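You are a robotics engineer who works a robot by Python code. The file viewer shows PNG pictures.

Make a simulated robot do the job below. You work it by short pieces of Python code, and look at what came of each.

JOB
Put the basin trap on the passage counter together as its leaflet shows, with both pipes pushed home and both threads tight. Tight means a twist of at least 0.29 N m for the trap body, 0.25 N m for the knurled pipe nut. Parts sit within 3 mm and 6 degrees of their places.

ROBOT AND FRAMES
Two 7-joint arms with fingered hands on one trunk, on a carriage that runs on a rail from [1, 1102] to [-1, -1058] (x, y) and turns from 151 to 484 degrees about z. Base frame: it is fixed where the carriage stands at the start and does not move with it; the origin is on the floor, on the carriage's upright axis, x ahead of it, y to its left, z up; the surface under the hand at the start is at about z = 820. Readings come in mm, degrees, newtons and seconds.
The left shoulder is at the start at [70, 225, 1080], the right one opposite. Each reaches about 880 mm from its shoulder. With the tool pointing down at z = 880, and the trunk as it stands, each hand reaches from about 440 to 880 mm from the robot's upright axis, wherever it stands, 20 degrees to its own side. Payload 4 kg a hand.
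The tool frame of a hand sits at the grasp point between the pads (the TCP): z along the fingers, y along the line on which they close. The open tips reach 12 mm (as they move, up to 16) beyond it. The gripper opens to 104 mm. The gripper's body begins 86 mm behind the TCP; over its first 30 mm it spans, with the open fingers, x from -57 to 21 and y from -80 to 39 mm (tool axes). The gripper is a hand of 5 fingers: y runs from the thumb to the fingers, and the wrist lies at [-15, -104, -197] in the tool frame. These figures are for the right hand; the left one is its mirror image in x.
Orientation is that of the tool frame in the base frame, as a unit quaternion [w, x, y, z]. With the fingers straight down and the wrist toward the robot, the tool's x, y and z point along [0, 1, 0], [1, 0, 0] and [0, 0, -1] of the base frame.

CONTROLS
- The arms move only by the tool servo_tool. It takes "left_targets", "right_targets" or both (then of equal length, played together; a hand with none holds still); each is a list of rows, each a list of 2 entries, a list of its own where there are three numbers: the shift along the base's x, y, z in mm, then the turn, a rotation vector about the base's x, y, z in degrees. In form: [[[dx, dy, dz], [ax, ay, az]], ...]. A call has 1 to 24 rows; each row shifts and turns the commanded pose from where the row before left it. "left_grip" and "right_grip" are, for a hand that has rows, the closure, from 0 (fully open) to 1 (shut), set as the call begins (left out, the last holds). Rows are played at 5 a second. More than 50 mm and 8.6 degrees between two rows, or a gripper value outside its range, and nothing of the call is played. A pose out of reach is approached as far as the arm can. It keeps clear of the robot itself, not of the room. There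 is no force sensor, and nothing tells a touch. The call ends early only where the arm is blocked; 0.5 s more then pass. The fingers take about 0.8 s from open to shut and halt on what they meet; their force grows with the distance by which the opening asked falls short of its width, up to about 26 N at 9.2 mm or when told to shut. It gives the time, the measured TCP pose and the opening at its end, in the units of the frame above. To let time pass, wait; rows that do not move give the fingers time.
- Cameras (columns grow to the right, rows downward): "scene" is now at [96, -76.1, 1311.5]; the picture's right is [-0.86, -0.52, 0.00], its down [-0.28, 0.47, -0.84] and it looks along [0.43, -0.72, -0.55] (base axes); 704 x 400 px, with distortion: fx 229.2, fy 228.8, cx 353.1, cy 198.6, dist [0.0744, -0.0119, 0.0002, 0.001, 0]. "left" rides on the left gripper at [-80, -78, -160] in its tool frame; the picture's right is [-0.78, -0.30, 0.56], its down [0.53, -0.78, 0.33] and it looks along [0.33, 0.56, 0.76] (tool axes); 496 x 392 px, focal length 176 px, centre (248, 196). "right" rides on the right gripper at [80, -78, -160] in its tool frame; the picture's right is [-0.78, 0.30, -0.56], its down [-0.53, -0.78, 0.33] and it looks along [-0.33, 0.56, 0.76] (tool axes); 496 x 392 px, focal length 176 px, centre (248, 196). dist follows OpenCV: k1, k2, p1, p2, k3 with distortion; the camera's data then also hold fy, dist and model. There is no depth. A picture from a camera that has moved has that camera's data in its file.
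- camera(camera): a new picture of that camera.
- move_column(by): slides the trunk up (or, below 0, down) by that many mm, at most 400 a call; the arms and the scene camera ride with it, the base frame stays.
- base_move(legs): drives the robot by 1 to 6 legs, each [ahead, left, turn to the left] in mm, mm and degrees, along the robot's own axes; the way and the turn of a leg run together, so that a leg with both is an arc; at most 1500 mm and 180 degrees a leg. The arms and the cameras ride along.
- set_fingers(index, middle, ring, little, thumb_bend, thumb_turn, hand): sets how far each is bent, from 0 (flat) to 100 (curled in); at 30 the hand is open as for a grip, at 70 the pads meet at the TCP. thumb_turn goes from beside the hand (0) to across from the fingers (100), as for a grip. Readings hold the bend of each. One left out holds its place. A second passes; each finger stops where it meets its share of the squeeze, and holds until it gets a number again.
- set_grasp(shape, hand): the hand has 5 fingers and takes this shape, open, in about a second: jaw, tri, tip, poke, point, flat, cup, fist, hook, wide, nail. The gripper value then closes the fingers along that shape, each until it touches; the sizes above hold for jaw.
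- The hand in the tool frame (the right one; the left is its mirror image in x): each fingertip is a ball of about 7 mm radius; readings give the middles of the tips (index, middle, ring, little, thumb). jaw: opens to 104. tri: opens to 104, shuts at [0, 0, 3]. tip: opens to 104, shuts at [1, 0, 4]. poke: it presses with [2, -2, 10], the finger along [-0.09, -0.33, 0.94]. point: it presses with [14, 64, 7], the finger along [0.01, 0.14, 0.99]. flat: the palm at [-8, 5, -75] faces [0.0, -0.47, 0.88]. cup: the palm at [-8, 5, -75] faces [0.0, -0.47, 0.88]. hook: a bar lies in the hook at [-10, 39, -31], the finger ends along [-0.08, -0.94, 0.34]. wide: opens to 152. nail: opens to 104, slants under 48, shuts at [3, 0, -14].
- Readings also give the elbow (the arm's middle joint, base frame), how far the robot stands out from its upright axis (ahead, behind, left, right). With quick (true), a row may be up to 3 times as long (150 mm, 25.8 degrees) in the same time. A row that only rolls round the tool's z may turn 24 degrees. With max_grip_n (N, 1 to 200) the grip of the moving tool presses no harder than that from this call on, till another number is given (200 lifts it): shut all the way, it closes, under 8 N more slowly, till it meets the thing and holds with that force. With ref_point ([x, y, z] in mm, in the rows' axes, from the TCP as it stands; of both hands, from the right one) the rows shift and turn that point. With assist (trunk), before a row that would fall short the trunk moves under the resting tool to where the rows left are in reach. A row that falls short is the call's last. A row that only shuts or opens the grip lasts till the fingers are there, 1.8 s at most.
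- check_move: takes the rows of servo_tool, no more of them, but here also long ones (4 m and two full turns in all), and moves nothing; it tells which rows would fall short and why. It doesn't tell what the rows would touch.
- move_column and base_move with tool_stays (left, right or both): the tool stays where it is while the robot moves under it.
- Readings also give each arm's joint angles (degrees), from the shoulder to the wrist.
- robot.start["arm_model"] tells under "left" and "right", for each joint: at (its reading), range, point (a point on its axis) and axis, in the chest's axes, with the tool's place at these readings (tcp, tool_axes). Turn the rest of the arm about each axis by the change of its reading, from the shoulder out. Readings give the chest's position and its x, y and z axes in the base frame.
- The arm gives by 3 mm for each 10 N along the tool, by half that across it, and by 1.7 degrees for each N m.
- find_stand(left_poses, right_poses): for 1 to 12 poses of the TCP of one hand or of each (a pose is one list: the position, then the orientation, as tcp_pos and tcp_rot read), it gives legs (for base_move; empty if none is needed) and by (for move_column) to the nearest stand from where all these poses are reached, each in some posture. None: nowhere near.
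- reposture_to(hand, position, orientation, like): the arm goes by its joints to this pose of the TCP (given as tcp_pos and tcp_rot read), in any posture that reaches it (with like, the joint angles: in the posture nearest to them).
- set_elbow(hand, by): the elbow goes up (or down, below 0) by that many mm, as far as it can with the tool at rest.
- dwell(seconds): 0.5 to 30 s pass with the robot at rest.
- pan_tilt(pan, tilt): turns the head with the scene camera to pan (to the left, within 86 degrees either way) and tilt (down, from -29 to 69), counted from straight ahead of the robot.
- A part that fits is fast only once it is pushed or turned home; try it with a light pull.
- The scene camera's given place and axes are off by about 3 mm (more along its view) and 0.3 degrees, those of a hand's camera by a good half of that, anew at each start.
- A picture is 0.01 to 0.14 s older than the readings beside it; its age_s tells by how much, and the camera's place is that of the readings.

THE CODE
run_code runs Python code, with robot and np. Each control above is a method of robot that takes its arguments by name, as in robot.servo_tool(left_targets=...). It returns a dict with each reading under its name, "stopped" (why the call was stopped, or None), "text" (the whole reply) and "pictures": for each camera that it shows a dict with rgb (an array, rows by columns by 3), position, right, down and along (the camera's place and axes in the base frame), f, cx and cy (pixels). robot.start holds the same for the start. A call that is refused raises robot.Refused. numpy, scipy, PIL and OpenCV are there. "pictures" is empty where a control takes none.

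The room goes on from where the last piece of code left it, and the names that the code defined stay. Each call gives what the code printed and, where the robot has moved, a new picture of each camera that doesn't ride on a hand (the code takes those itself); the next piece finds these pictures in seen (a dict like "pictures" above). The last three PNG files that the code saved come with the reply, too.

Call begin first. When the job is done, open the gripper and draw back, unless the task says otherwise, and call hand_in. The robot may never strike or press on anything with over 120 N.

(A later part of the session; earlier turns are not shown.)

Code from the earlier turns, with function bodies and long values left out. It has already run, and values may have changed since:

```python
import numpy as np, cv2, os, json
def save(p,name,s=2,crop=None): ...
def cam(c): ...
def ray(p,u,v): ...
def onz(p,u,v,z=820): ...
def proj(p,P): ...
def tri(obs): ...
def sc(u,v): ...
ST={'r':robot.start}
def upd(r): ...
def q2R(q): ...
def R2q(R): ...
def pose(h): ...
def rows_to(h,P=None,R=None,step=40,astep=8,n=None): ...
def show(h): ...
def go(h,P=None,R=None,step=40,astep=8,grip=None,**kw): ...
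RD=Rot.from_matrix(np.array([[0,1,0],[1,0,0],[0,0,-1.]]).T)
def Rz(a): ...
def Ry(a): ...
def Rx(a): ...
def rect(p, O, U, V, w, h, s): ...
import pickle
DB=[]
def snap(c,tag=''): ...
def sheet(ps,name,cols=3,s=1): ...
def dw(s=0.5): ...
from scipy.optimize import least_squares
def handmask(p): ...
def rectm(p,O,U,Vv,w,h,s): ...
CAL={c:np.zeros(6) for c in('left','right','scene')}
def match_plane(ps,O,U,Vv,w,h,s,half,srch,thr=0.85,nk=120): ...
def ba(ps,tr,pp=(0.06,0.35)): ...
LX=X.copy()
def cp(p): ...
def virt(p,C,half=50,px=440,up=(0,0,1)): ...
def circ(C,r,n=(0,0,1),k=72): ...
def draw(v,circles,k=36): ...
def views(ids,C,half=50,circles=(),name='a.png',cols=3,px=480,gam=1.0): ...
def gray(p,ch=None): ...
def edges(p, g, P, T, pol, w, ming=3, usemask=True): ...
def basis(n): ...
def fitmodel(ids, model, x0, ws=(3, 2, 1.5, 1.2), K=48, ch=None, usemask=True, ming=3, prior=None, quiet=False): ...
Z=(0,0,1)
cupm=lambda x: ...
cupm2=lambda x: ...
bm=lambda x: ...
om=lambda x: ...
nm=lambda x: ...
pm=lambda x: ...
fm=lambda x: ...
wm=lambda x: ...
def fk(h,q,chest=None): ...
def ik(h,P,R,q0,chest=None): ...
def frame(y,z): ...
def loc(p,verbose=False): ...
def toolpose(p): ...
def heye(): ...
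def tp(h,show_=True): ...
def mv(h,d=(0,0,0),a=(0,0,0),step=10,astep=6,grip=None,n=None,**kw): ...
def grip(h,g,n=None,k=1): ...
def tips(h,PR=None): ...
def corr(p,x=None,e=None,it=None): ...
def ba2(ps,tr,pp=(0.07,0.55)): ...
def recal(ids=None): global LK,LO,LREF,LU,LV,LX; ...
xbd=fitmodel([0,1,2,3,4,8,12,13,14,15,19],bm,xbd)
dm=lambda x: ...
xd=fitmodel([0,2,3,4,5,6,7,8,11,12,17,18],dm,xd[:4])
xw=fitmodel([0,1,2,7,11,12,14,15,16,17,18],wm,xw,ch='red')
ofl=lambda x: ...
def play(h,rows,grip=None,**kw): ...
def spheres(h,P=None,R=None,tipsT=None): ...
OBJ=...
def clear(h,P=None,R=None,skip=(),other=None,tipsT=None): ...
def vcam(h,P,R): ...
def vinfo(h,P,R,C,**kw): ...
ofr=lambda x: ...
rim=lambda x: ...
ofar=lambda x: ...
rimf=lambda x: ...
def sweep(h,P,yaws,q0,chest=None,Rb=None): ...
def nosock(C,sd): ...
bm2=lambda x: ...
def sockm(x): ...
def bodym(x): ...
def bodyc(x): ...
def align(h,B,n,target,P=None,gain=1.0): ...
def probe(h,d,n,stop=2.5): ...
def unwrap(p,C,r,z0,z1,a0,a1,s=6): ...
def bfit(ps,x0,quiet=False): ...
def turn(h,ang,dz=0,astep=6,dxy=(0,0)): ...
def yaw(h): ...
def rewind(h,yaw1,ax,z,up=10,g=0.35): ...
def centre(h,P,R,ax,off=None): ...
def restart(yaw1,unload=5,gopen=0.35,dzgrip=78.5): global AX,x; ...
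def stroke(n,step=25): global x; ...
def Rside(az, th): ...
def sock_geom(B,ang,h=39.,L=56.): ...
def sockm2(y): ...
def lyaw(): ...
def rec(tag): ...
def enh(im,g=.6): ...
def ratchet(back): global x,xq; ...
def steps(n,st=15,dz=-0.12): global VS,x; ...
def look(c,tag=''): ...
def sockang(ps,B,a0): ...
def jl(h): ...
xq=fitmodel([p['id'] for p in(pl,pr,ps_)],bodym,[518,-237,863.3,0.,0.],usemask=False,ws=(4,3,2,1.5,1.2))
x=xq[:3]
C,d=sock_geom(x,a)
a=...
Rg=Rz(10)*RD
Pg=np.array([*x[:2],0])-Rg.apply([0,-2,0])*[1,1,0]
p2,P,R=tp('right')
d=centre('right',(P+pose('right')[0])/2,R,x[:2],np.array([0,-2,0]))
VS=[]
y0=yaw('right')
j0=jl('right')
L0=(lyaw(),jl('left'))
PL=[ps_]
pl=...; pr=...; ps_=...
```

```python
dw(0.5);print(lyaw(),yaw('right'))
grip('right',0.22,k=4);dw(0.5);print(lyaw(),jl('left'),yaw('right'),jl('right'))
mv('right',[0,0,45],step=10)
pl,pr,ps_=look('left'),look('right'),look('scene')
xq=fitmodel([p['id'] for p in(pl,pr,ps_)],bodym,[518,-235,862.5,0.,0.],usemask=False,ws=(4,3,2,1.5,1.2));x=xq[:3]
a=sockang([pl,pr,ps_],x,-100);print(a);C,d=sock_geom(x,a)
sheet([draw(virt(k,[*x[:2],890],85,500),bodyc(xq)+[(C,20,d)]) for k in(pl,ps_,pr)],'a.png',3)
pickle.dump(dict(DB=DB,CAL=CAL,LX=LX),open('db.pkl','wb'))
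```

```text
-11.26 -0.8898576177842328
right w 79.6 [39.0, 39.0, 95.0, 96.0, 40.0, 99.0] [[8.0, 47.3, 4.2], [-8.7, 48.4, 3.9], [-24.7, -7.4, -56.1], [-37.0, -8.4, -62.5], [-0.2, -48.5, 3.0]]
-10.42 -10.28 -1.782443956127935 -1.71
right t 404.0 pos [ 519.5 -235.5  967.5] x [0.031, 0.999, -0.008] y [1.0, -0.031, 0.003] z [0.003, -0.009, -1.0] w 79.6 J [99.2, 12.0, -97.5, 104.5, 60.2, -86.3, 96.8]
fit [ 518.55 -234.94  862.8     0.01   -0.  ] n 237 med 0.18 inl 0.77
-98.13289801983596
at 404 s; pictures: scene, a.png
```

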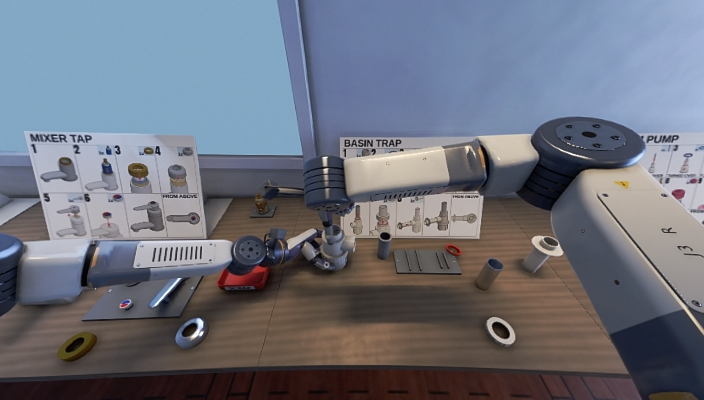

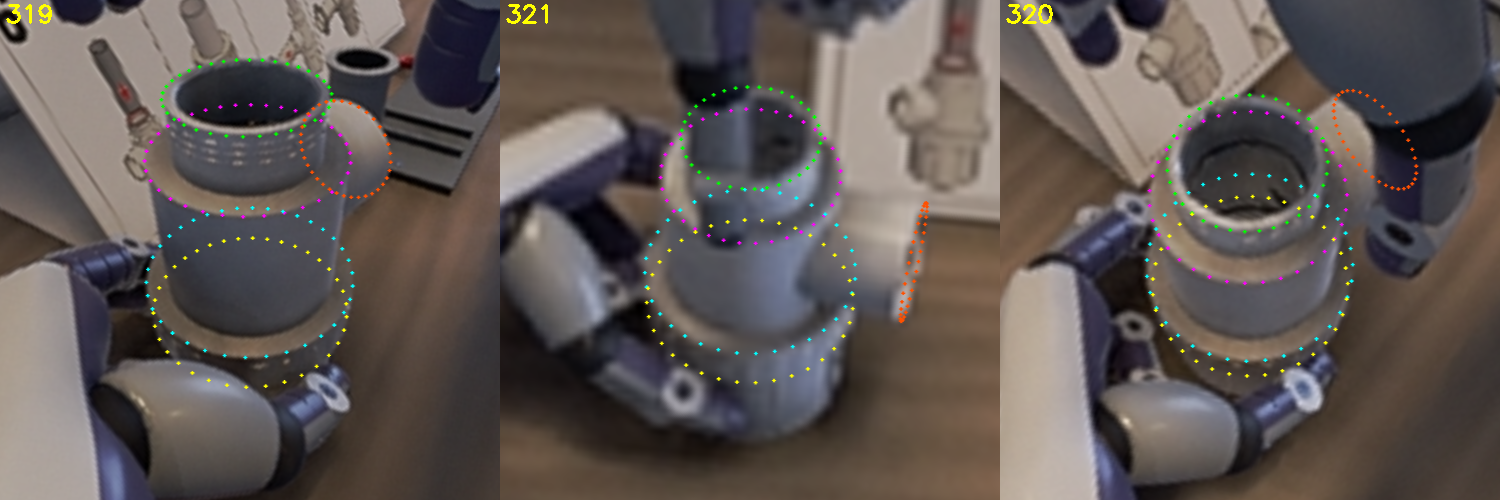

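```python
def f_circ(p,C,r,n,pol,arc=None,K=48):
    a,b,n=basis(n);th=np.arange(K)*2*np.pi/K;T=np.outer(np.cos(th),a)+np.outer(np.sin(th),b);Tn=np.cross(n,T)
    ok=np.ones(K,bool)
    if arc is not None:
        d=p['position']-C;d=d-n*(d@n);d/=np.linalg.norm(d);cs=T@d;ok=(cs>=arc[0])&(cs<=arc[1])
    return (np.array(C)+r*T,Tn,T,pol,ok)
def f_cyl(p,A,n,h0,h1,r,pol=0,K=12):
    n=np.array(n,float);n/=np.linalg.norm(n);d=p['position']-A;d=d-n*(d@n);D=np.linalg.norm(d);d/=D;s=np.cross(n,d)
    c=r/D;sn=np.sqrt(1-c*c);hs=np.linspace(h0,h1,K)
    T=np.vstack([np.tile(c*d+sn*s,(K,1)),np.tile(c*d-sn*s,(K,1))]);P=np.array(A)+np.outer(np.r_[hs,hs],n)+r*T
    return (P,np.tile(n,(2*K,1)),T,pol,np.ones(2*K,bool))
def fit2(pics,model,x0,ws=(3,2,1.5,1.2),ch=None,ming=2,prior=None,quiet=False,dbg=None):
    ps=[cp(i) for i in pics];gs=[gray(p,ch) for p in ps];x=np.array(x0,float)
    for w in ws:
        obs=[]
        for pi,(p,g) in enumerate(zip(ps,gs)):
            for fi,(P,Tn,T,pol,ok0) in enumerate(model(x,p)):
                e,nn,m,ok=edges(p,g,(P,P+.1*Tn),T,pol,w,ming,False);ok&=ok0
                if ok.any(): obs.append((pi,fi,np.where(ok)[0],e[ok],nn[ok],np.minimum(m[ok]/10,1)))
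        def f(x):
            M=[model(x,p) for p in ps]
            r=[((proj(ps[pi],M[pi][fi][0][k])-e)*nn).sum(1)*wt for pi,fi,k,e,nn,wt in obs]
            if prior is not None: r.append((x-np.array(x0))/np.array(prior)*.25)
            return np.concatenate(r)
        sol=least_squares(f,x,loss='cauchy',f_scale=0.25,diff_step=None,x_scale='jac');x=sol.x
    r=f(x)
    if not quiet: print('fit',np.round(x,3).tolist(),'n',len(r),'med',round(float(np.median(np.abs(r))),3),'inl',round(float((np.abs(r)<.4).mean()),2))
    return x
def ov(pics,model,x,C,half,px=500,gam=.75,extra=()):
    out=[]
    for p in pics:
        v=virt(p,C,half,px);v['rgb']=(255*(v['rgb']/255.)**gam).astype(np.uint8)
        out.append(draw(v,[F[0][F[4]] for F in model(x,cp(p)) if F[4].any()]+list(extra)))
    return out
def axn(x): n=np.array([x[3],x[4],1.]);return n/np.linalg.norm(n)
def dipsize(y,p):
    B=np.array([y[0],y[1],820.]);n=np.array([0,0,1.])
    return [f_circ(p,B+n*y[2],y[3],n,1),f_circ(p,B+n*y[2],y[4],n,0,(-1,.1)),f_cyl(p,B,n,8,55,y[5])]
dp=[5,7,11,18,42,43,45,47,0,4,3]
yd=fit2(dp,dipsize,[*xd[:2],84.4,13.3,17.7,15],ws=(2,1.5,1.2))
sheet(ov([5,11,42],dipsize,yd,[*xd[:2],865],55),'b.png',3)
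OBJ['trap']=(*x[:2],37,946);OBJ.pop('cup')
Rd=Rz(25)*RD;Pd=np.array([yd[0],yd[1],896.5])-Rd.apply([0,-1.5,0])*[1,1,0]
print(clear('right',Pd,Rd,skip=('dip',)))
go('right',[520,-300,985],Rz(10)*RD,grip=0.48)
go('right',Pd+[0,0,60],Rd)
go('right',Pd+[0,0,28],Rd,step=12)
p2,P,R=tp('right');pl=look('left');ps_=look('scene')
y=fit2([p2,pl,ps_],lambda y,p:dipsize([y[0],y[1],*yd[2:]],p),yd[:2],ws=(2,1.5))
print(R.inv().apply(np.array([*y,P[2]])-P))
sheet(ov([p2,pl,ps_],dipsize,[*y,*yd[2:]],[*xd[:2],885],65,extra=[tips('right',(P,R))]),'a.png',3)
```

```text
fit [536.193, -370.843, 84.422, 13.257, 18.152, 16.027] n 838 med 0.164 inl 0.87
{'leaflet': 30, 'table': 64, 'trap': 75, 'hand': 90}
right t 404.9 pos [ 521.8 -299.3  985.3] x [-0.175, 0.985, 0.0] y [0.985, 0.175, 0.0] z [0.0, 0.0, -1.0] w 49.9 J [100.0, 27.4, -95.8, 113.8, 60.9, -77.5, 81.2]
right t 405.9 pos [ 536.  -371.5  955.8] x [-0.419, 0.908, 0.002] y [0.908, 0.419, -0.001] z [-0.002, 0.001, -1.0] w 53.2 J [95.9, 42.6, -97.1, 115.3, 62.4, -61.8, 56.4]
right t 406.8 pos [ 537.7 -370.3  925.9] x [-0.428, 0.904, 0.001] y [0.904, 0.428, -0.003] z [-0.003, -0.001, -1.0] w 53.2 J [92.3, 42.1, -98.4, 114.6, 58.2, -59.8, 57.3]
 cam-tool [ 538.2  -369.45  925.4 ] read [ 537.7 -370.3  925.9] drot [ 0.04 -0.01  0.  ]
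fit [536.203, -371.045] n 271 med 0.155 inl 0.76
[-0.59 -2.48  0.  ]
at 407 s; pictures: scene, b.png, a.png
```

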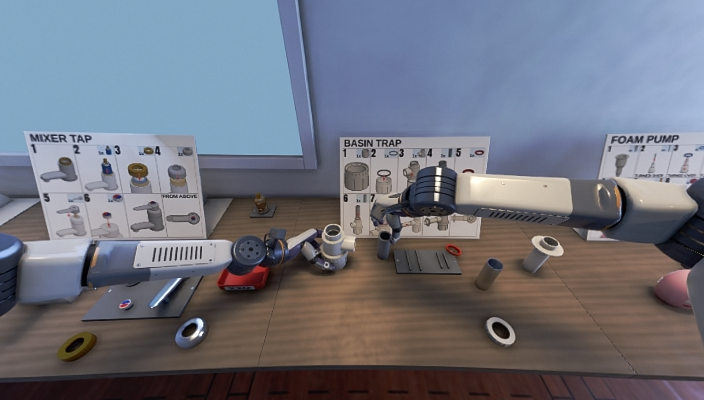

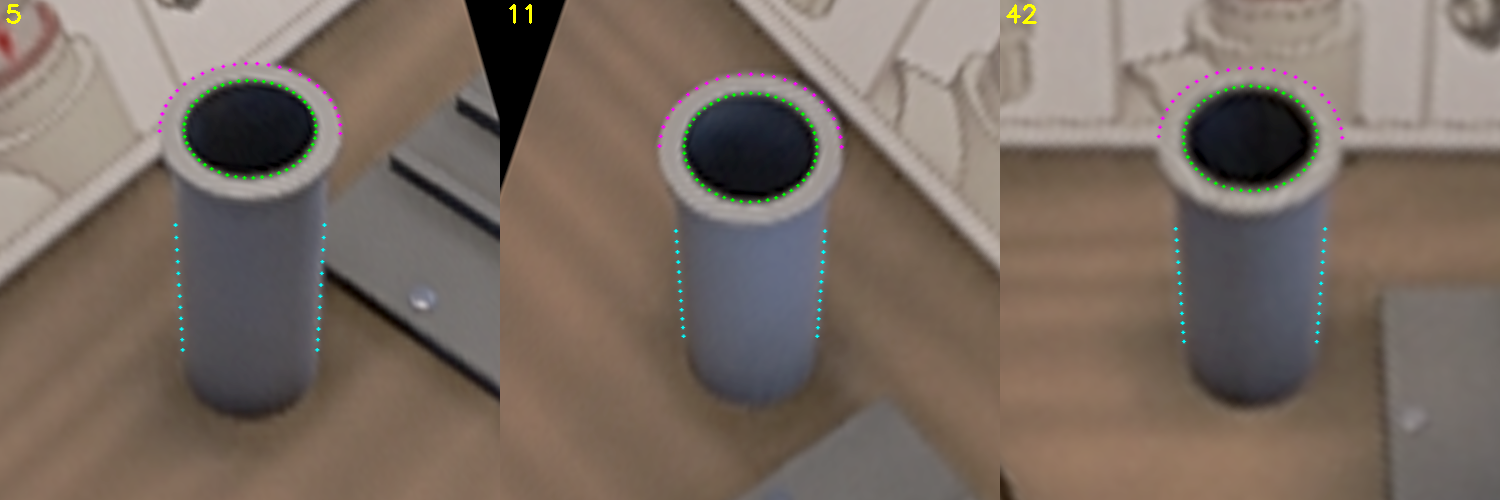

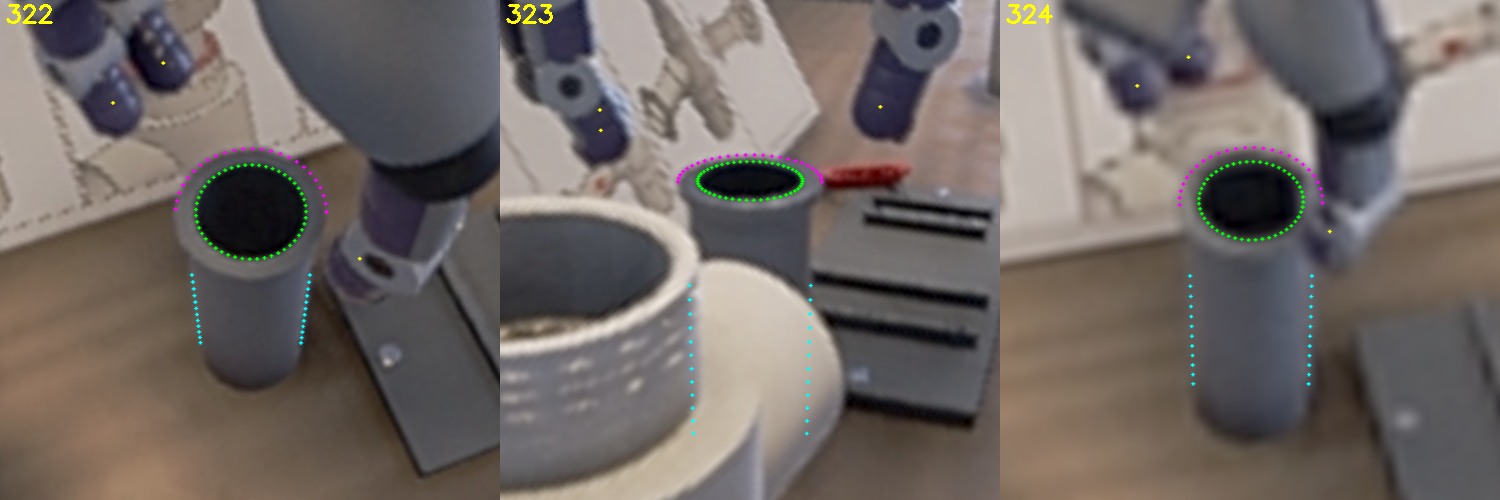

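```python
d=centre('right',P,R,y,np.array([0,-1.3,0]));d[2]=895-P[2];mv('right',d,step=8)
grip('right',0.60,k=2);grip('right',1.0,8);dw(0.7)
mv('right',[0,0,20],step=7)
def dipm(y,p):
    B=np.array(y[:3]);n=axn(y)
    return [f_circ(p,B+n*84.4,13.26,n,1),f_circ(p,B+n*84.4,18.1,n,0,(-1,.1)),f_cyl(p,B,n,4,58,16.0),f_circ(p,B,16.0,n,0,(.3,1))]
p2,P,R=tp('right');pl=look('left');ps_=look('scene');print(ST['r']['right_fingertips'],ST['r']['right_grip_width'])
yq=fit2([p2,ps_],dipm,[*y,840,0,0],ws=(3,2,1.5))
sheet(ov([p2,pl,ps_],dipm,yq,[*xd[:2],890],65),'a.png',3)
```

```text
right t 408.0 pos [ 537.4 -370.4  894.9] x [-0.428, 0.904, 0.0] y [0.904, 0.428, 0.0] z [0.0, 0.0, -1.0] w 53.2 J [88.6, 41.9, -99.4, 114.0, 53.5, -58.0, 58.6]
right w 39.5 [54.0, 54.0, 95.0, 96.0, 55.0, 100.0] [[7.2, 27.5, 4.0], [-8.6, 28.3, 3.7], [-25.5, -7.0, -55.5], [-36.6, -7.8, -61.4], [0.1, -27.8, 2.5]]
right w 24.7 [60.0, 60.0, 96.0, 98.0, 60.0, 100.0] [[9.4, 18.6, 3.8], [-8.8, 19.7, 4.1], [-24.2, -7.9, -57.2], [-36.1, -8.4, -64.7], [0.2, -21.2, 3.1]]
right t 412.1 pos [ 537.4 -371.   914.8] x [-0.428, 0.904, 0.0] y [0.904, 0.428, 0.0] z [0.0, 0.0, -1.0] w 25.0 J [90.5, 42.3, -98.1, 114.6, 56.5, -59.6, 57.5]
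 cam-tool [ 537.34 -370.52  915.31] read [ 537.4 -371.   914.8] drot [ 0.04  0.13 -0.03]
[[9.4, 18.6, 3.8], [-8.8, 19.7, 4.1], [-24.9, -3.4, -65.8], [-36.6, -6.7, -70.1], [0.6, -20.9, 3.5]] 25.0
fit [534.891, -370.515, 842.306, 0.021, 0.004] n 196 med 0.129 inl 0.84
at 412 s; pictures: scene, a.png
```

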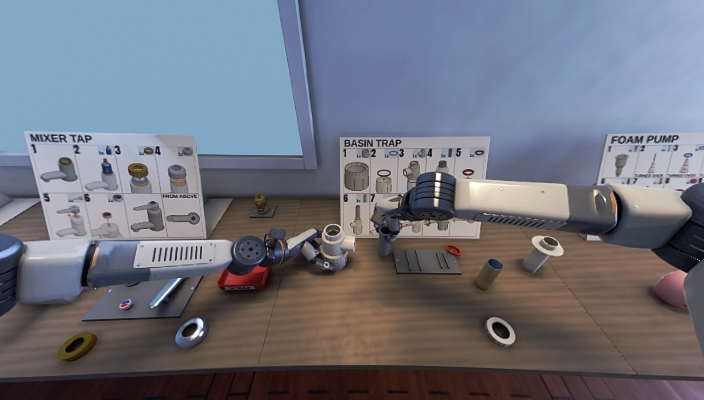

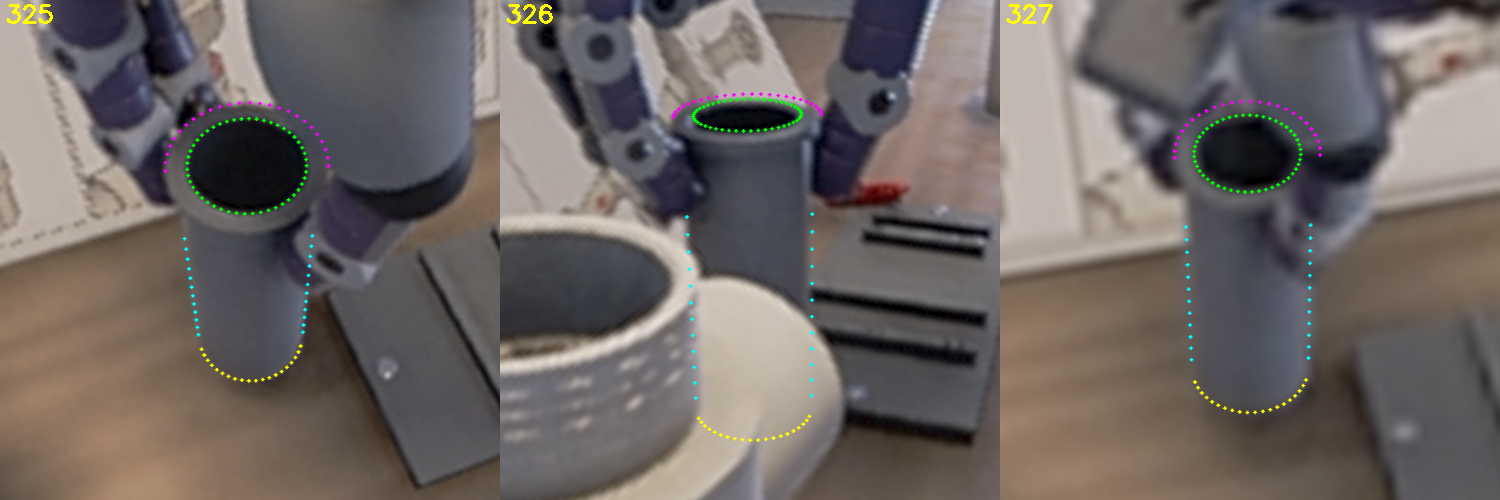

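```python
mv('right',[-10,0,116],step=20)
Rd2=Rz(65)*RD
neck=np.array(xq[:3])+axn(xq)*83.1;print(neck)
Pt=np.array([*neck[:2],neck[2]+8+73])-Rd2.apply([0,-1.5,0])*[1,1,0];print(clear('right',Pt,Rd2))
go('right',Pt,Rd2,step=20,astep=6)
p2,P,R=tp('right');pl=look('left');ps_=look('scene');print(ST['r']['right_fingertips'],ST['r']['right_grip_width'])
yq=fit2([p2,pl,ps_],dipm,[*(P+R.apply([0,-2,73])),0,0],ws=(4,3,2,1.5))
def body2(x,p):
    n=axn(x);B=np.array(x[:3])
    return [f_circ(p,B+n*83.1,22.07,n,0,(-.5,1)),f_circ(p,B+n*83.1,18.3,n,1,(-.3,1)),f_circ(p,B+n*65.4,29.17,n,-1,(0,1)),f_circ(p,B+n*16.7,36.26,n,-1,(0,1)),f_cyl(p,B,n,25,60,29.17)]
xq=fit2([p2,pl,ps_],body2,xq,ws=(2,1.5,1.2));neck=np.array(xq[:3])+axn(xq)*83.1;print(neck)
sheet(ov([p2,pl,ps_],lambda y,p:dipm(y,p)+body2(xq,p),yq,neck+[0,0,25],75),'a.png',3)
```

```text
right t 413.7 pos [ 528.2 -372.  1029.8] x [-0.428, 0.904, 0.003] y [0.904, 0.428, 0.001] z [-0.001, 0.003, -1.0] w 25.0 J [100.8, 43.0, -89.4, 115.6, 72.3, -69.3, 52.0]
[ 519.67 -235.1   945.89]
{'hand': 64, 'trap': 69, 'leaflet': 134, 'dip': 149}
right t 415.7 pos [ 518.5 -232.1 1026.9] x [-0.904, 0.427, -0.001] y [0.427, 0.904, 0.004] z [0.003, 0.003, -1.0] w 25.0 J [94.7, 24.5, -83.8, 98.9, 88.4, -60.8, 11.7]
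 cam-tool [ 519.17 -231.13 1027.77] read [ 518.5 -232.1 1026.9] drot [-0.02 -0.05  0.01]
[[9.4, 18.6, 3.8], [-8.8, 19.7, 4.1], [-24.9, -3.4, -65.8], [-36.6, -6.7, -70.1], [0.6, -20.9, 3.5]] 25.0
fit [518.237, -232.071, 953.504, 0.012, 0.015] n 234 med 0.13 inl 0.82
fit [518.261, -235.076, 862.828, 0.015, -0.006] n 289 med 0.223 inl 0.68
[ 519.53 -235.55  945.92]
at 416 s; pictures: scene, a.png
```

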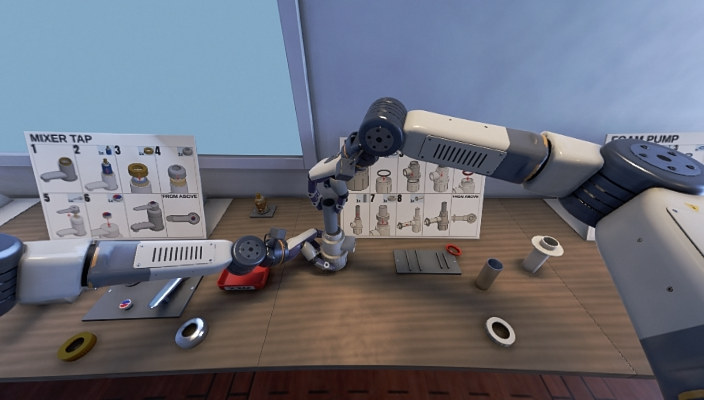

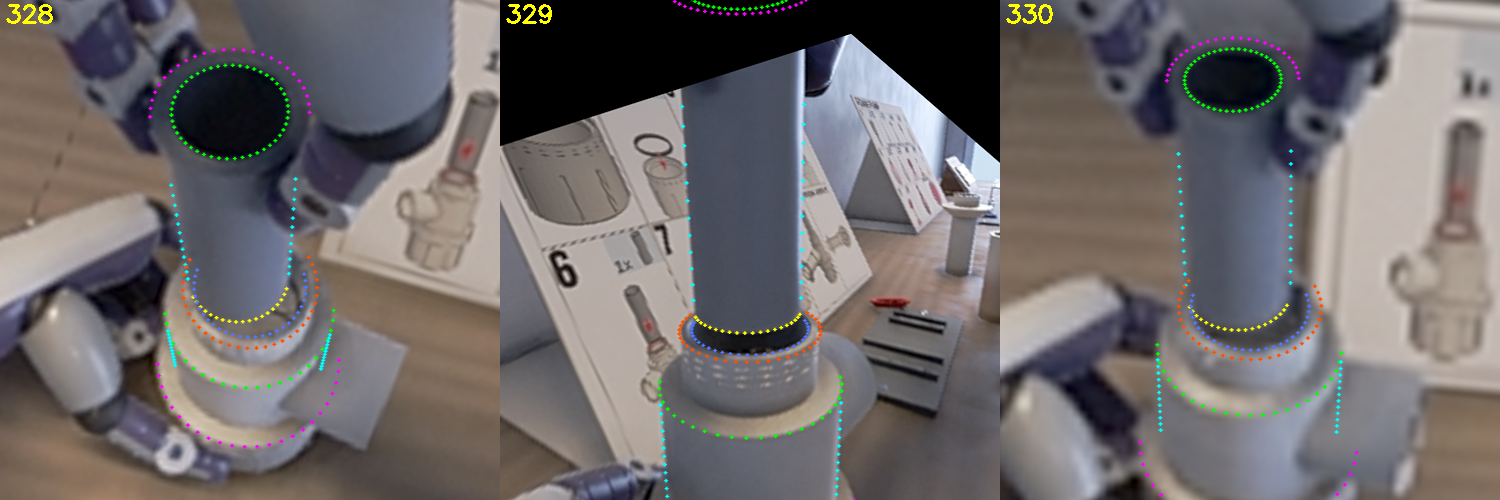

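```python
def align2(h,B,n,target,nt,step=4):
    n=np.array(n,float);n/=np.linalg.norm(n);P=pose(h)[0]
    return mv(h,np.array(target)-B,np.degrees(np.cross(n,nt)),ref_point=(np.array(B)-P).tolist(),step=step,astep=2)
nt=axn(xq)
align2('right',yq[:3],axn(yq),neck+nt*2,nt)
p2,P,R=tp('right');pl=look('left');ps_=look('scene')
yq=fit2([p2,pl,ps_],dipm,[*(neck+nt*2),xq[3],xq[4]],ws=(2,1.5,1.2))
xq=fit2([p2,pl,ps_],body2,xq,ws=(2,1.5,1.2));neck=np.array(xq[:3])+axn(xq)*83.1;print(neck)
sheet(ov([p2,pl,ps_],lambda y,p:dipm(y,p)+body2(xq,p),yq,neck+[0,0,10],50),'a.png',3)
```

```text
right t 416.5 pos [ 520.7 -238.  1022.9] x [-0.904, 0.427, 0.004] y [0.427, 0.904, 0.018] z [0.004, 0.018, -1.0] w 25.0 J [93.6, 25.8, -83.7, 99.6, 88.1, -59.7, 11.0]
 cam-tool [ 521.09 -236.7  1022.82] read [ 520.7 -238.  1022.9] drot [0.05 0.18 0.01]
fit [519.811, -236.575, 948.324, 0.017, -0.0] n 208 med 0.098 inl 0.85
fit [518.21, -234.886, 862.93, 0.016, -0.003] n 295 med 0.223 inl 0.68
[ 519.57 -235.14  946.02]
at 417 s; pictures: scene, a.png
```

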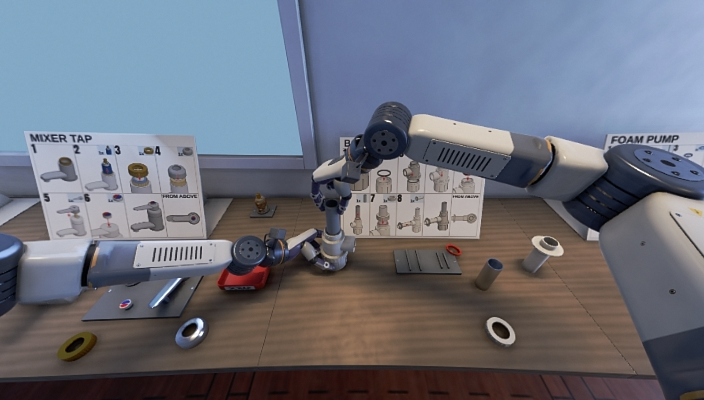

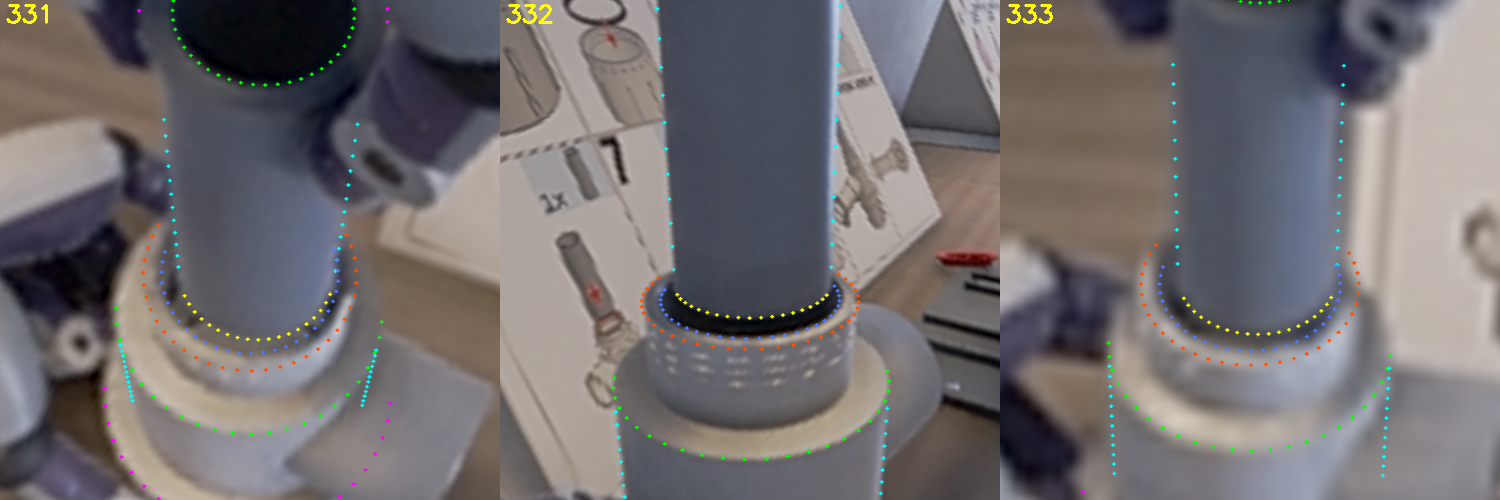

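```python
nt=axn(xq)
mv('right',[-0.2,1.3,0])
mv('right',-nt*12,step=4)
p2,P,R=tp('right');pl=look('left');ps_=look('scene')
def dipin(y,p):
    B=np.array(y[:3]);n=axn(y);h0=neck[2]-B[2]+8
    return [f_circ(p,B+n*84.4,13.26,n,1),f_circ(p,B+n*84.4,18.1,n,0,(-1,.1)),f_cyl(p,B,n,h0,60,16.0)]
yq=fit2([p2,pl,ps_],dipin,[*(neck-nt*10),xq[3],xq[4]],ws=(2,1.5,1.2))
off=(neck-nt*(neck[2]-yq[2]))-yq[:3];print('off',off)
if np.linalg.norm(off)>0.4: mv('right',off*0.8)
probe('right',-nt*3,8,2.0)
```

```text
right t 417.2 pos [ 522.2 -237.  1022.6] x [-0.904, 0.427, 0.006] y [0.427, 0.904, 0.017] z [0.002, 0.018, -1.0] w 24.9 J [93.6, 25.6, -83.7, 99.4, 88.0, -59.7, 11.1]
right t 418.2 pos [ 520.4 -235.1 1008.7] x [-0.904, 0.427, 0.006] y [0.427, 0.904, 0.017] z [0.002, 0.018, -1.0] w 24.9 J [92.4, 25.7, -84.3, 99.9, 86.7, -58.8, 11.3]
 cam-tool [ 520.48 -234.93 1010.34] read [ 520.4 -235.1 1008.7] drot [0.04 0.02 0.04]
fit [520.563, -234.803, 936.127, -0.003, -0.003] n 182 med 0.16 inl 0.87
off [-1.16 -0.31  0.  ]
right t 418.7 pos [ 520.4 -236.3 1009.9] x [-0.904, 0.427, 0.006] y [0.427, 0.904, 0.017] z [0.002, 0.018, -1.0] w 24.9 J [92.4, 25.7, -84.3, 100.1, 86.6, -58.8, 11.5]
1 [ 519.7 -236.  1008.1] lag 1.2 z [0.002, 0.018, -1.0] w 24.9 [9.4, 18.6, 3.8] [0.6, -20.9, 3.5]
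2 [ 519.1 -235.8 1004.5] lag 0.6 z [0.002, 0.018, -1.0] w 25.0 [9.4, 18.6, 3.8] [0.6, -21.2, 2.7]
3 [ 519.2 -235.9 1001.2] lag 0.3 z [0.002, 0.018, -1.0] w 25.0 [9.4, 18.6, 3.8] [0.6, -21.2, 2.7]
4 [ 519.7 -236.6  997.2] lag -0.7 z [0.002, 0.018, -1.0] w 25.0 [9.4, 18.6, 3.8] [0.6, -21.2, 2.7]
5 [ 519.7 -235.9  995.2] lag 0.3 z [0.004, 0.018, -1.0] w 25.0 [9.4, 18.6, 3.8] [0.6, -21.2, 2.7]
6 [ 519.3 -235.5  991.6] lag -0.3 z [0.004, 0.018, -1.0] w 25.0 [9.4, 18.6, 3.8] [0.6, -21.2, 2.7]
7 [ 519.4 -235.3  989.6] lag 0.7 z [0.0, 0.02, -1.0] w 25.0 [9.4, 18.6, 3.8] [0.6, -21.2, 2.7]
8 [ 519.1 -235.7  985.6] lag -0.3 z [0.0, 0.02, -1.0] w 25.0 [9.4, 18.6, 3.8] [0.6, -21.2, 2.7]
at 423 s; pictures: scene
```

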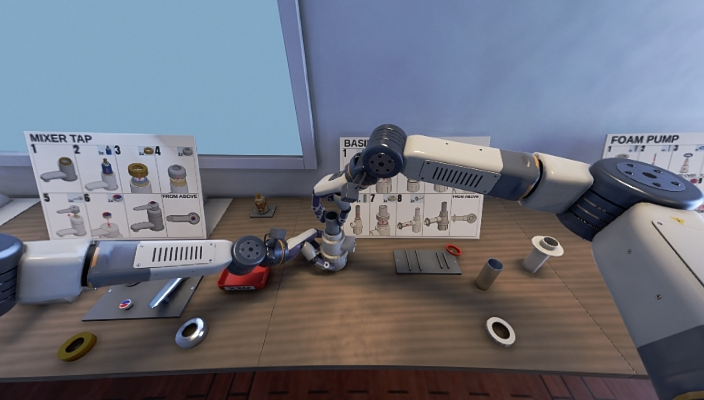

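```python
probe('right',-nt*4.3,6,2.0)
pl=look('left');v0=virt(pl,neck+[0,0,10],50,500)
grip('right',0.5,k=4)
mv('right',[0,0,30],step=10)
dw();p2,P,R=tp('right');pl=look('left');ps_=look('scene')
sheet([v0]+[virt(k,neck+[0,0,0],45,500) for k in(pl,p2,ps_)],'a.png',2)
```

```text
1 [ 518.9 -236.9  981.2] lag -0.1 z [0.0, 0.02, -1.0] w 25.0 [9.4, 18.6, 3.8] [0.6, -21.2, 2.7]
2 [ 518.1 -235.3  977.4] lag 0.4 z [0.002, 0.02, -1.0] w 25.0 [9.4, 18.6, 3.8] [0.6, -21.2, 2.7]
3 [ 520.4 -235.9  972.6] lag -0.1 z [0.002, 0.02, -1.0] w 25.0 [9.4, 18.6, 3.8] [0.6, -21.2, 2.7]
4 [ 519.3 -237.4  968.4] lag 0.0 z [0.0, 0.018, -1.0] w 25.0 [9.4, 18.6, 3.8] [0.6, -21.2, 2.7]
5 [ 519.  -237.2  965.6] lag 1.5 z [0.0, 0.018, -1.0] w 25.0 [9.4, 18.6, 3.8] [0.6, -21.2, 2.7]
6 [ 519.  -236.4  961. ] lag 1.2 z [0.004, 0.016, -1.0] w 25.0 [9.4, 18.6, 3.8] [0.6, -21.2, 2.7]
right w 52.6 [50.0, 50.0, 95.0, 96.0, 49.0, 100.0] [[8.6, 33.1, 3.6], [-8.8, 33.3, 3.6], [-24.7, -6.5, -56.2], [-35.1, -8.1, -61.6], [-0.2, -34.6, 3.4]]
right t 429.5 pos [ 518.5 -236.   990.5] x [-0.904, 0.427, 0.004] y [0.427, 0.904, 0.016] z [0.004, 0.016, -1.0] w 52.6 J [90.1, 26.0, -84.5, 100.7, 84.1, -58.0, 11.8]
 cam-tool [ 519.31 -235.26  990.92] read [ 518.7 -235.9  990.4] drot [ 0.16  0.06 -0.02]
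at 430 s; pictures: scene, a.png
```

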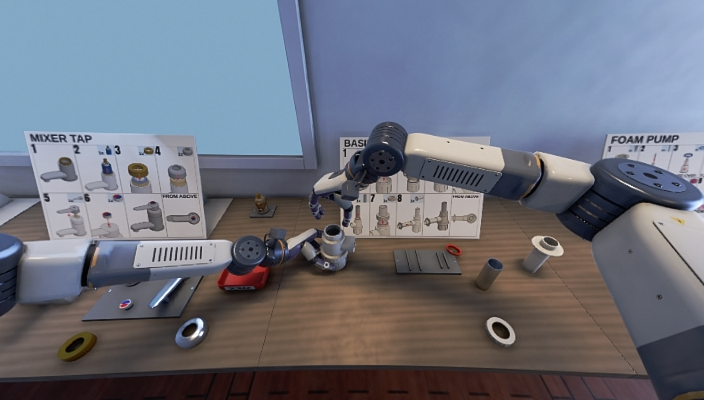

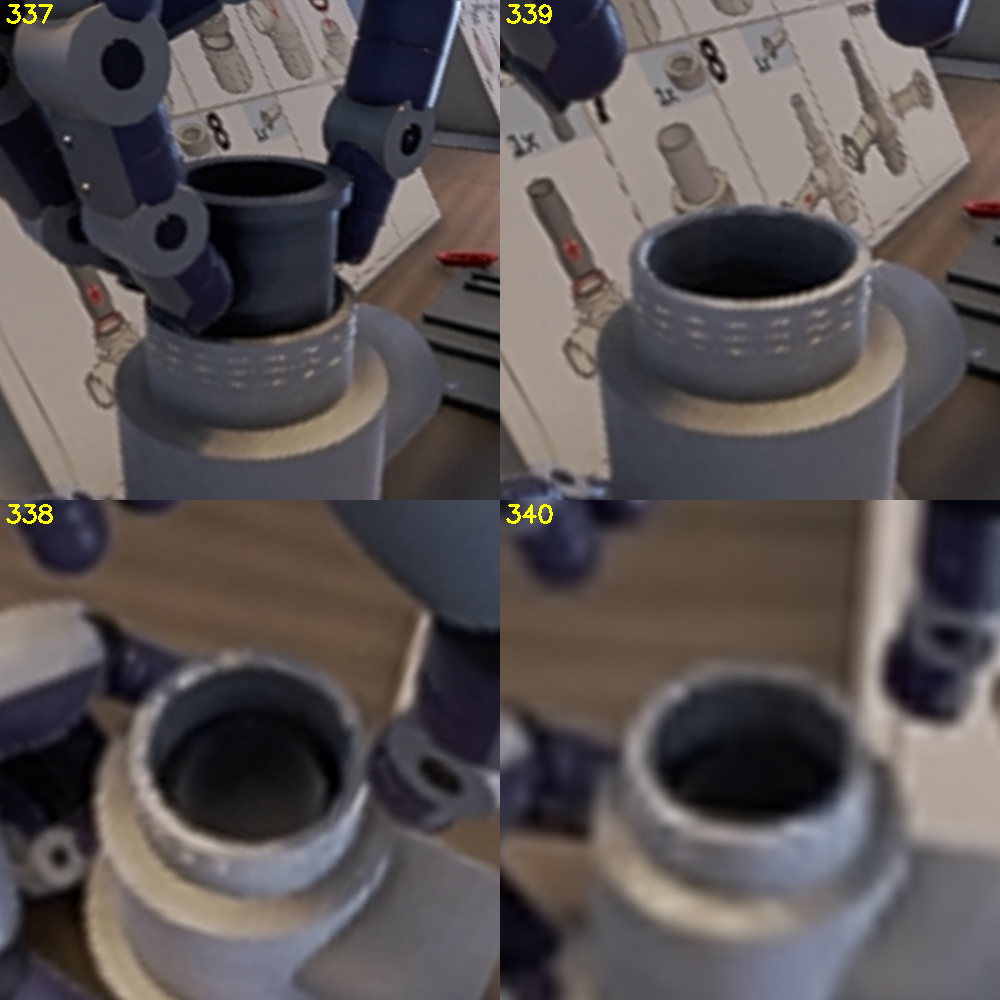

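```python
pp=[]
for P_,a in(([520,-330,985],-20),([545,-340,975],-20),([500,-350,975],-35)):
    print(clear('right',P_,Rz(a)*RD))
    go('right',P_,Rz(a)*RD);pp.append(look('right'))
yy=fit2(pp,lambda y,p:[f_circ(p,neck-nt*y[0],13.26,nt,1,(-1,.3))],[16],ws=(3,2,1.5),ming=.5)
yl=fit2([0,1,2,12,13,60],lambda y,p:[f_circ(p,np.array([*xbd[:2],903.1-y[0]]),y[1],Z,0,(-1,-.2))],[19,16.5],ws=(2,1.5),ming=1)
sheet(ov(pp,lambda y,p:[f_circ(p,neck-nt*y[0],13.26,nt,1,(-1,1),K=16)],yy,neck-[0,0,8],32,gam=.45)+ov([0,13,60],lambda y,p:[f_circ(p,np.array([*xbd[:2],903.1-y[0]]),y[1],Z,0,(-1,1),K=16)],yl,[*xbd[:2],895],32,gam=.6),'a.png',3)
```

```text
{'trap': 55, 'dip': 69, 'leaflet': 96, 'hand': 107}
right t 432.7 pos [ 520.  -331.6  984.9] x [0.341, 0.94, 0.002] y [0.94, -0.341, 0.004] z [0.004, 0.001, -1.0] w 52.6 J [96.2, 23.6, -89.8, 112.1, 60.4, -101.1, 104.7]
{'trap': 54, 'dip': 62, 'leaflet': 70, 'hand': 109}
right t 433.6 pos [ 545.5 -339.6  974.3] x [0.341, 0.94, 0.006] y [0.94, -0.341, 0.002] z [0.004, 0.005, -1.0] w 52.6 J [94.9, 24.6, -90.5, 108.2, 58.4, -97.8, 101.0]
{'dip': 58, 'trap': 66, 'hand': 106, 'leaflet': 114}
right t 434.4 pos [ 501.3 -349.1  976.1] x [0.577, 0.817, 0.0] y [0.817, -0.577, -0.004] z [-0.004, 0.003, -1.0] w 52.6 J [100.1, 22.2, -93.2, 112.7, 68.1, -107.5, 121.0]
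fit [13.189] n 87 med 0.25 inl 0.84
fit [16.345, 15.329] n 111 med 0.263 inl 0.74
at 434 s; pictures: scene, a.png
```

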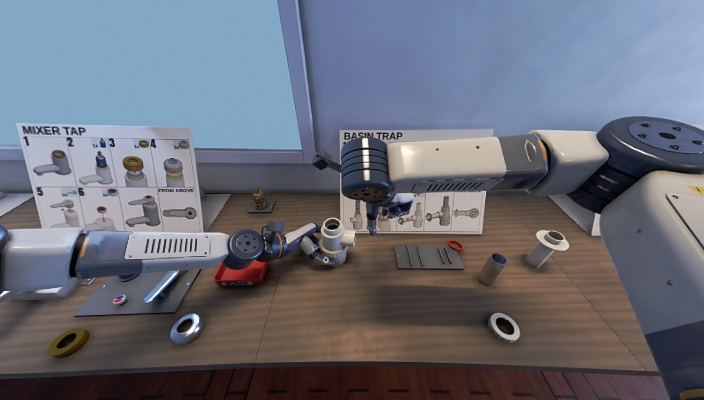

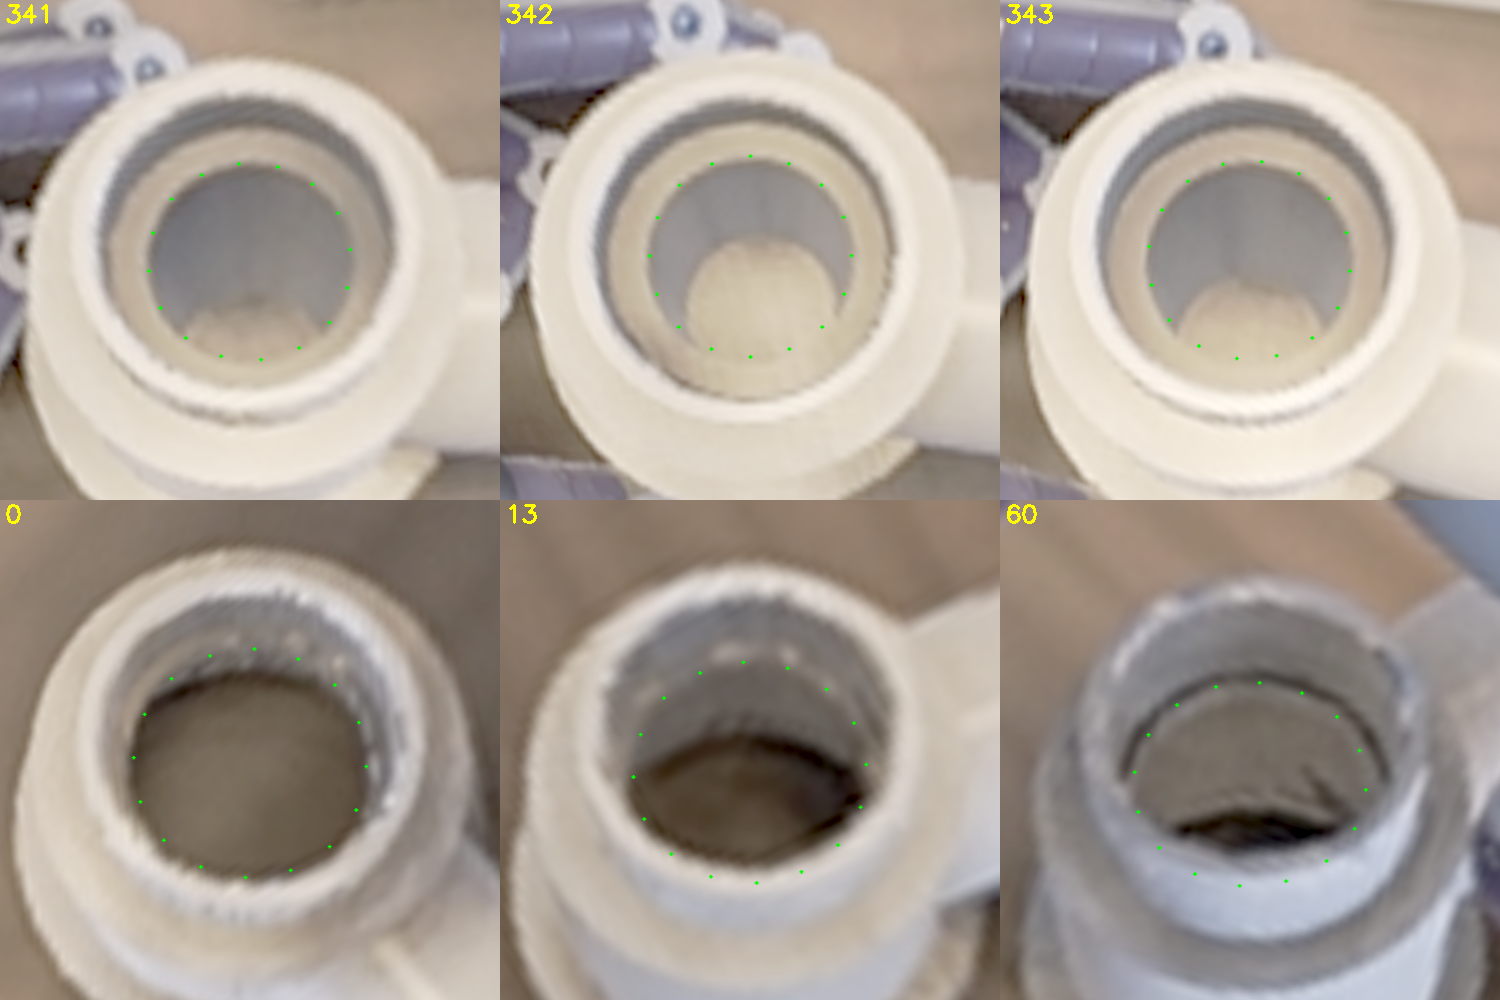

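```python
OBJ.pop('dip')
W0=xw[:3].copy()
pw=[]
for P_,R_ in(([530,-560,935],Rz(0)*RD),([545,-600,945],Rz(40)*Ry(-15)*RD),([555,-560,900],Rz(0)*Ry(-30)*RD)):
    vinfo('right',P_,R_,W0)
go('right',[520,-480,975],RD)
for P_,R_ in(([530,-560,935],Rz(0)*RD),([545,-600,945],Rz(40)*Ry(-15)*RD)):
    go('right',P_,R_);pw.append(look('right'))
views([pw[0]['id'],pw[1]['id'],43,36,329,69],W0,40,[],gam=.7)
```

```text
right [530, -560, 935] cam [ 452. -481. 1094.] px [221. 233.] dist 297 elev 63 az 136 {'inlet': 48, 'leaflet': 61, 'table': 103, 'outlet': 128}
right [545, -600, 945] cam [ 405. -614. 1079.] px [194. 244.] dist 291 elev 59 az -165 {'inlet': 50, 'leaflet': 62, 'outlet': 76, 'table': 105}
right [555, -560, 900] cam [ 408. -481.  999.] px [219. 270.] dist 241 elev 44 az 147 {'inlet': 33, 'leaflet': 46, 'table': 52, 'outlet': 114}
right t 435.9 pos [ 516.6 -480.8  974.5] x [-0.004, 1.0, -0.006] y [1.0, 0.004, -0.0] z [0.0, -0.006, -1.0] w 52.6 J [103.0, 56.0, -95.7, 123.7, 64.1, -76.8, 71.0]
right t 437.0 pos [ 531.5 -559.6  934.5] x [-0.006, 1.0, 0.004] y [1.0, 0.006, -0.001] z [-0.001, 0.004, -1.0] w 52.6 J [100.3, 67.2, -99.9, 120.3, 62.1, -66.3, 59.8]
right t 438.6 pos [ 544.1 -601.3  945.8] x [-0.636, 0.772, 0.003] y [0.745, 0.613, 0.262] z [0.2, 0.169, -0.965] w 52.6 J [94.0, 80.3, -96.5, 108.8, 104.6, -36.7, -18.6]
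at 439 s; pictures: scene, a.png
```

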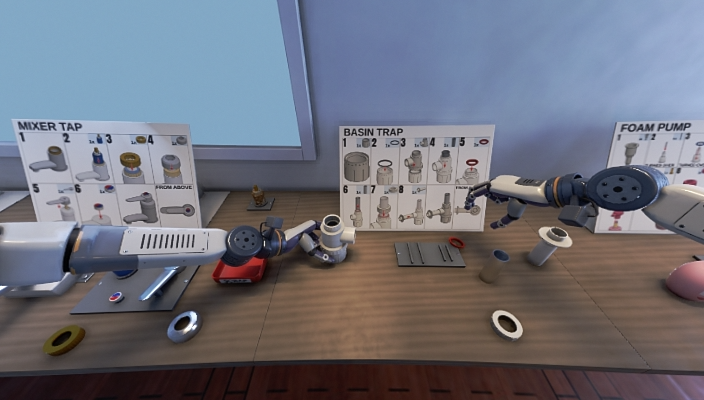

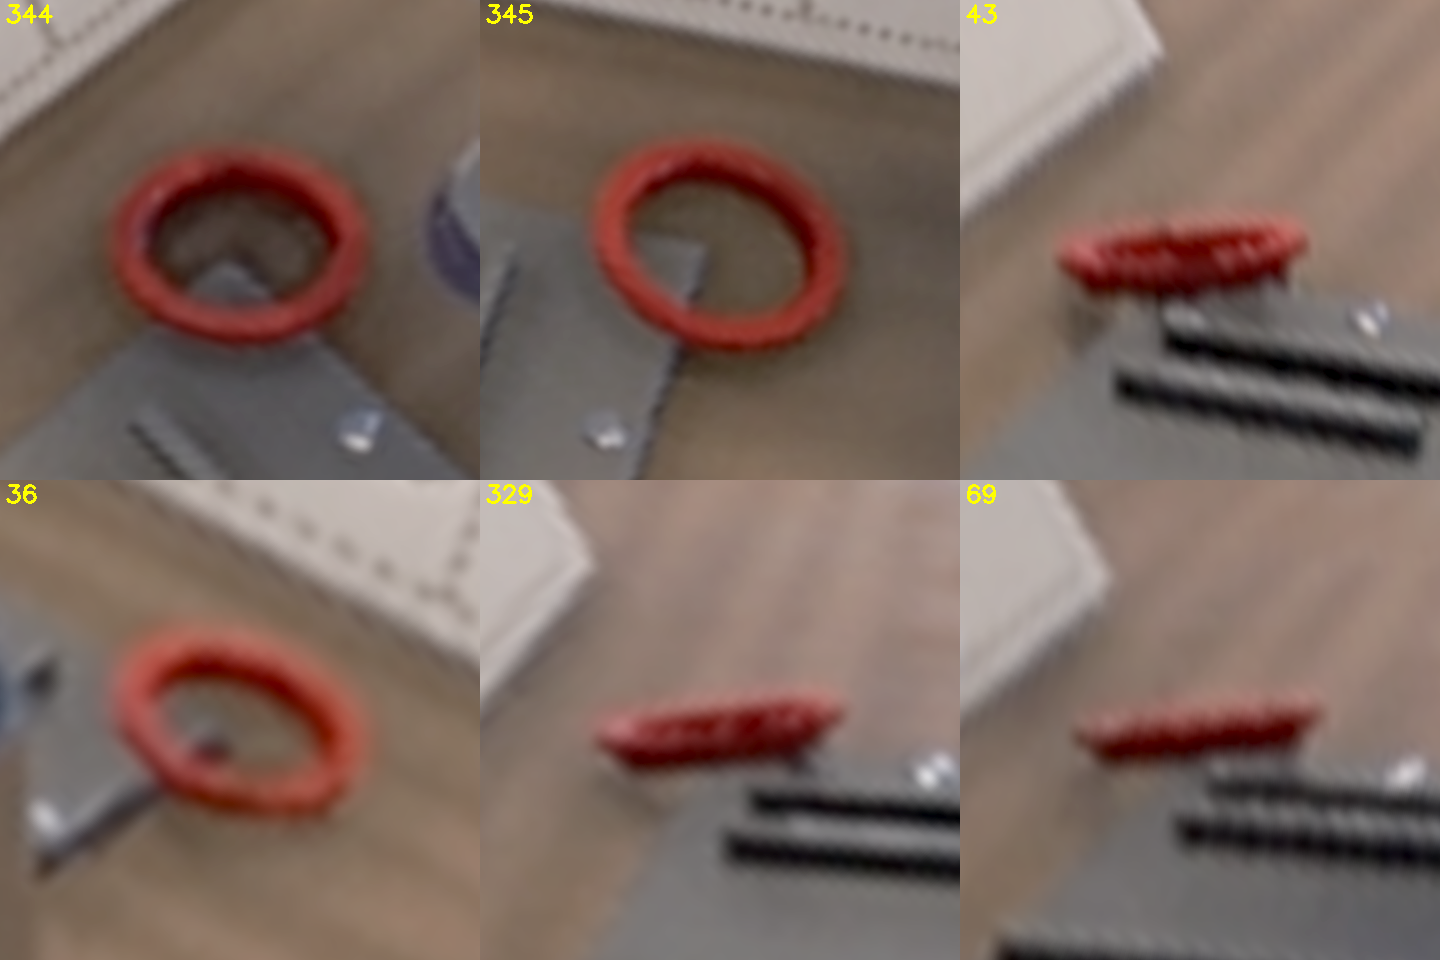

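```python
nw=np.array([xw[5],xw[6],1]);nw/=np.linalg.norm(nw)
for a in(-50,-60,-70):
    Rw=frame([np.cos(np.radians(a)),np.sin(np.radians(a)),0],-nw)
    Pw=W0-Rw.apply([2,0,-10])
    q,e=ik('right',Pw,Rw,np.array([100,40,-95,115,65,-100,120.]))
    print(a,clear('right',Pw,Rw,tipsT=[[1,31,-13],[0,-32,-14],[1,48,-20],[0,-55,-14]]),q.round(0),round(e,1))
    print(robot.check_move(right_targets=rows_to('right',Pw+nw*100,Rw,n=5)+[[(-nw*100).tolist(),[0,0,0]]])['text'].split('\n')[0])
```

```text
-50 {'leaflet': -6, 'table': -5, 'inlet': 49, 'outlet': 70} [  88.   54. -102.  104.   62.  -81.  106.] 0.0
every row is in reach
-60 {'table': -4, 'leaflet': 1, 'inlet': 43, 'outlet': 66} [  88.   51. -101.  101.   65.  -88.  114.] 0.0
every row is in reach
-70 {'table': -4, 'leaflet': 9, 'inlet': 38, 'outlet': 65} [  87.   48. -100.   98.   68.  -93.  121.] 0.0
every row is in reach
at 439 s; pictures: scene
```

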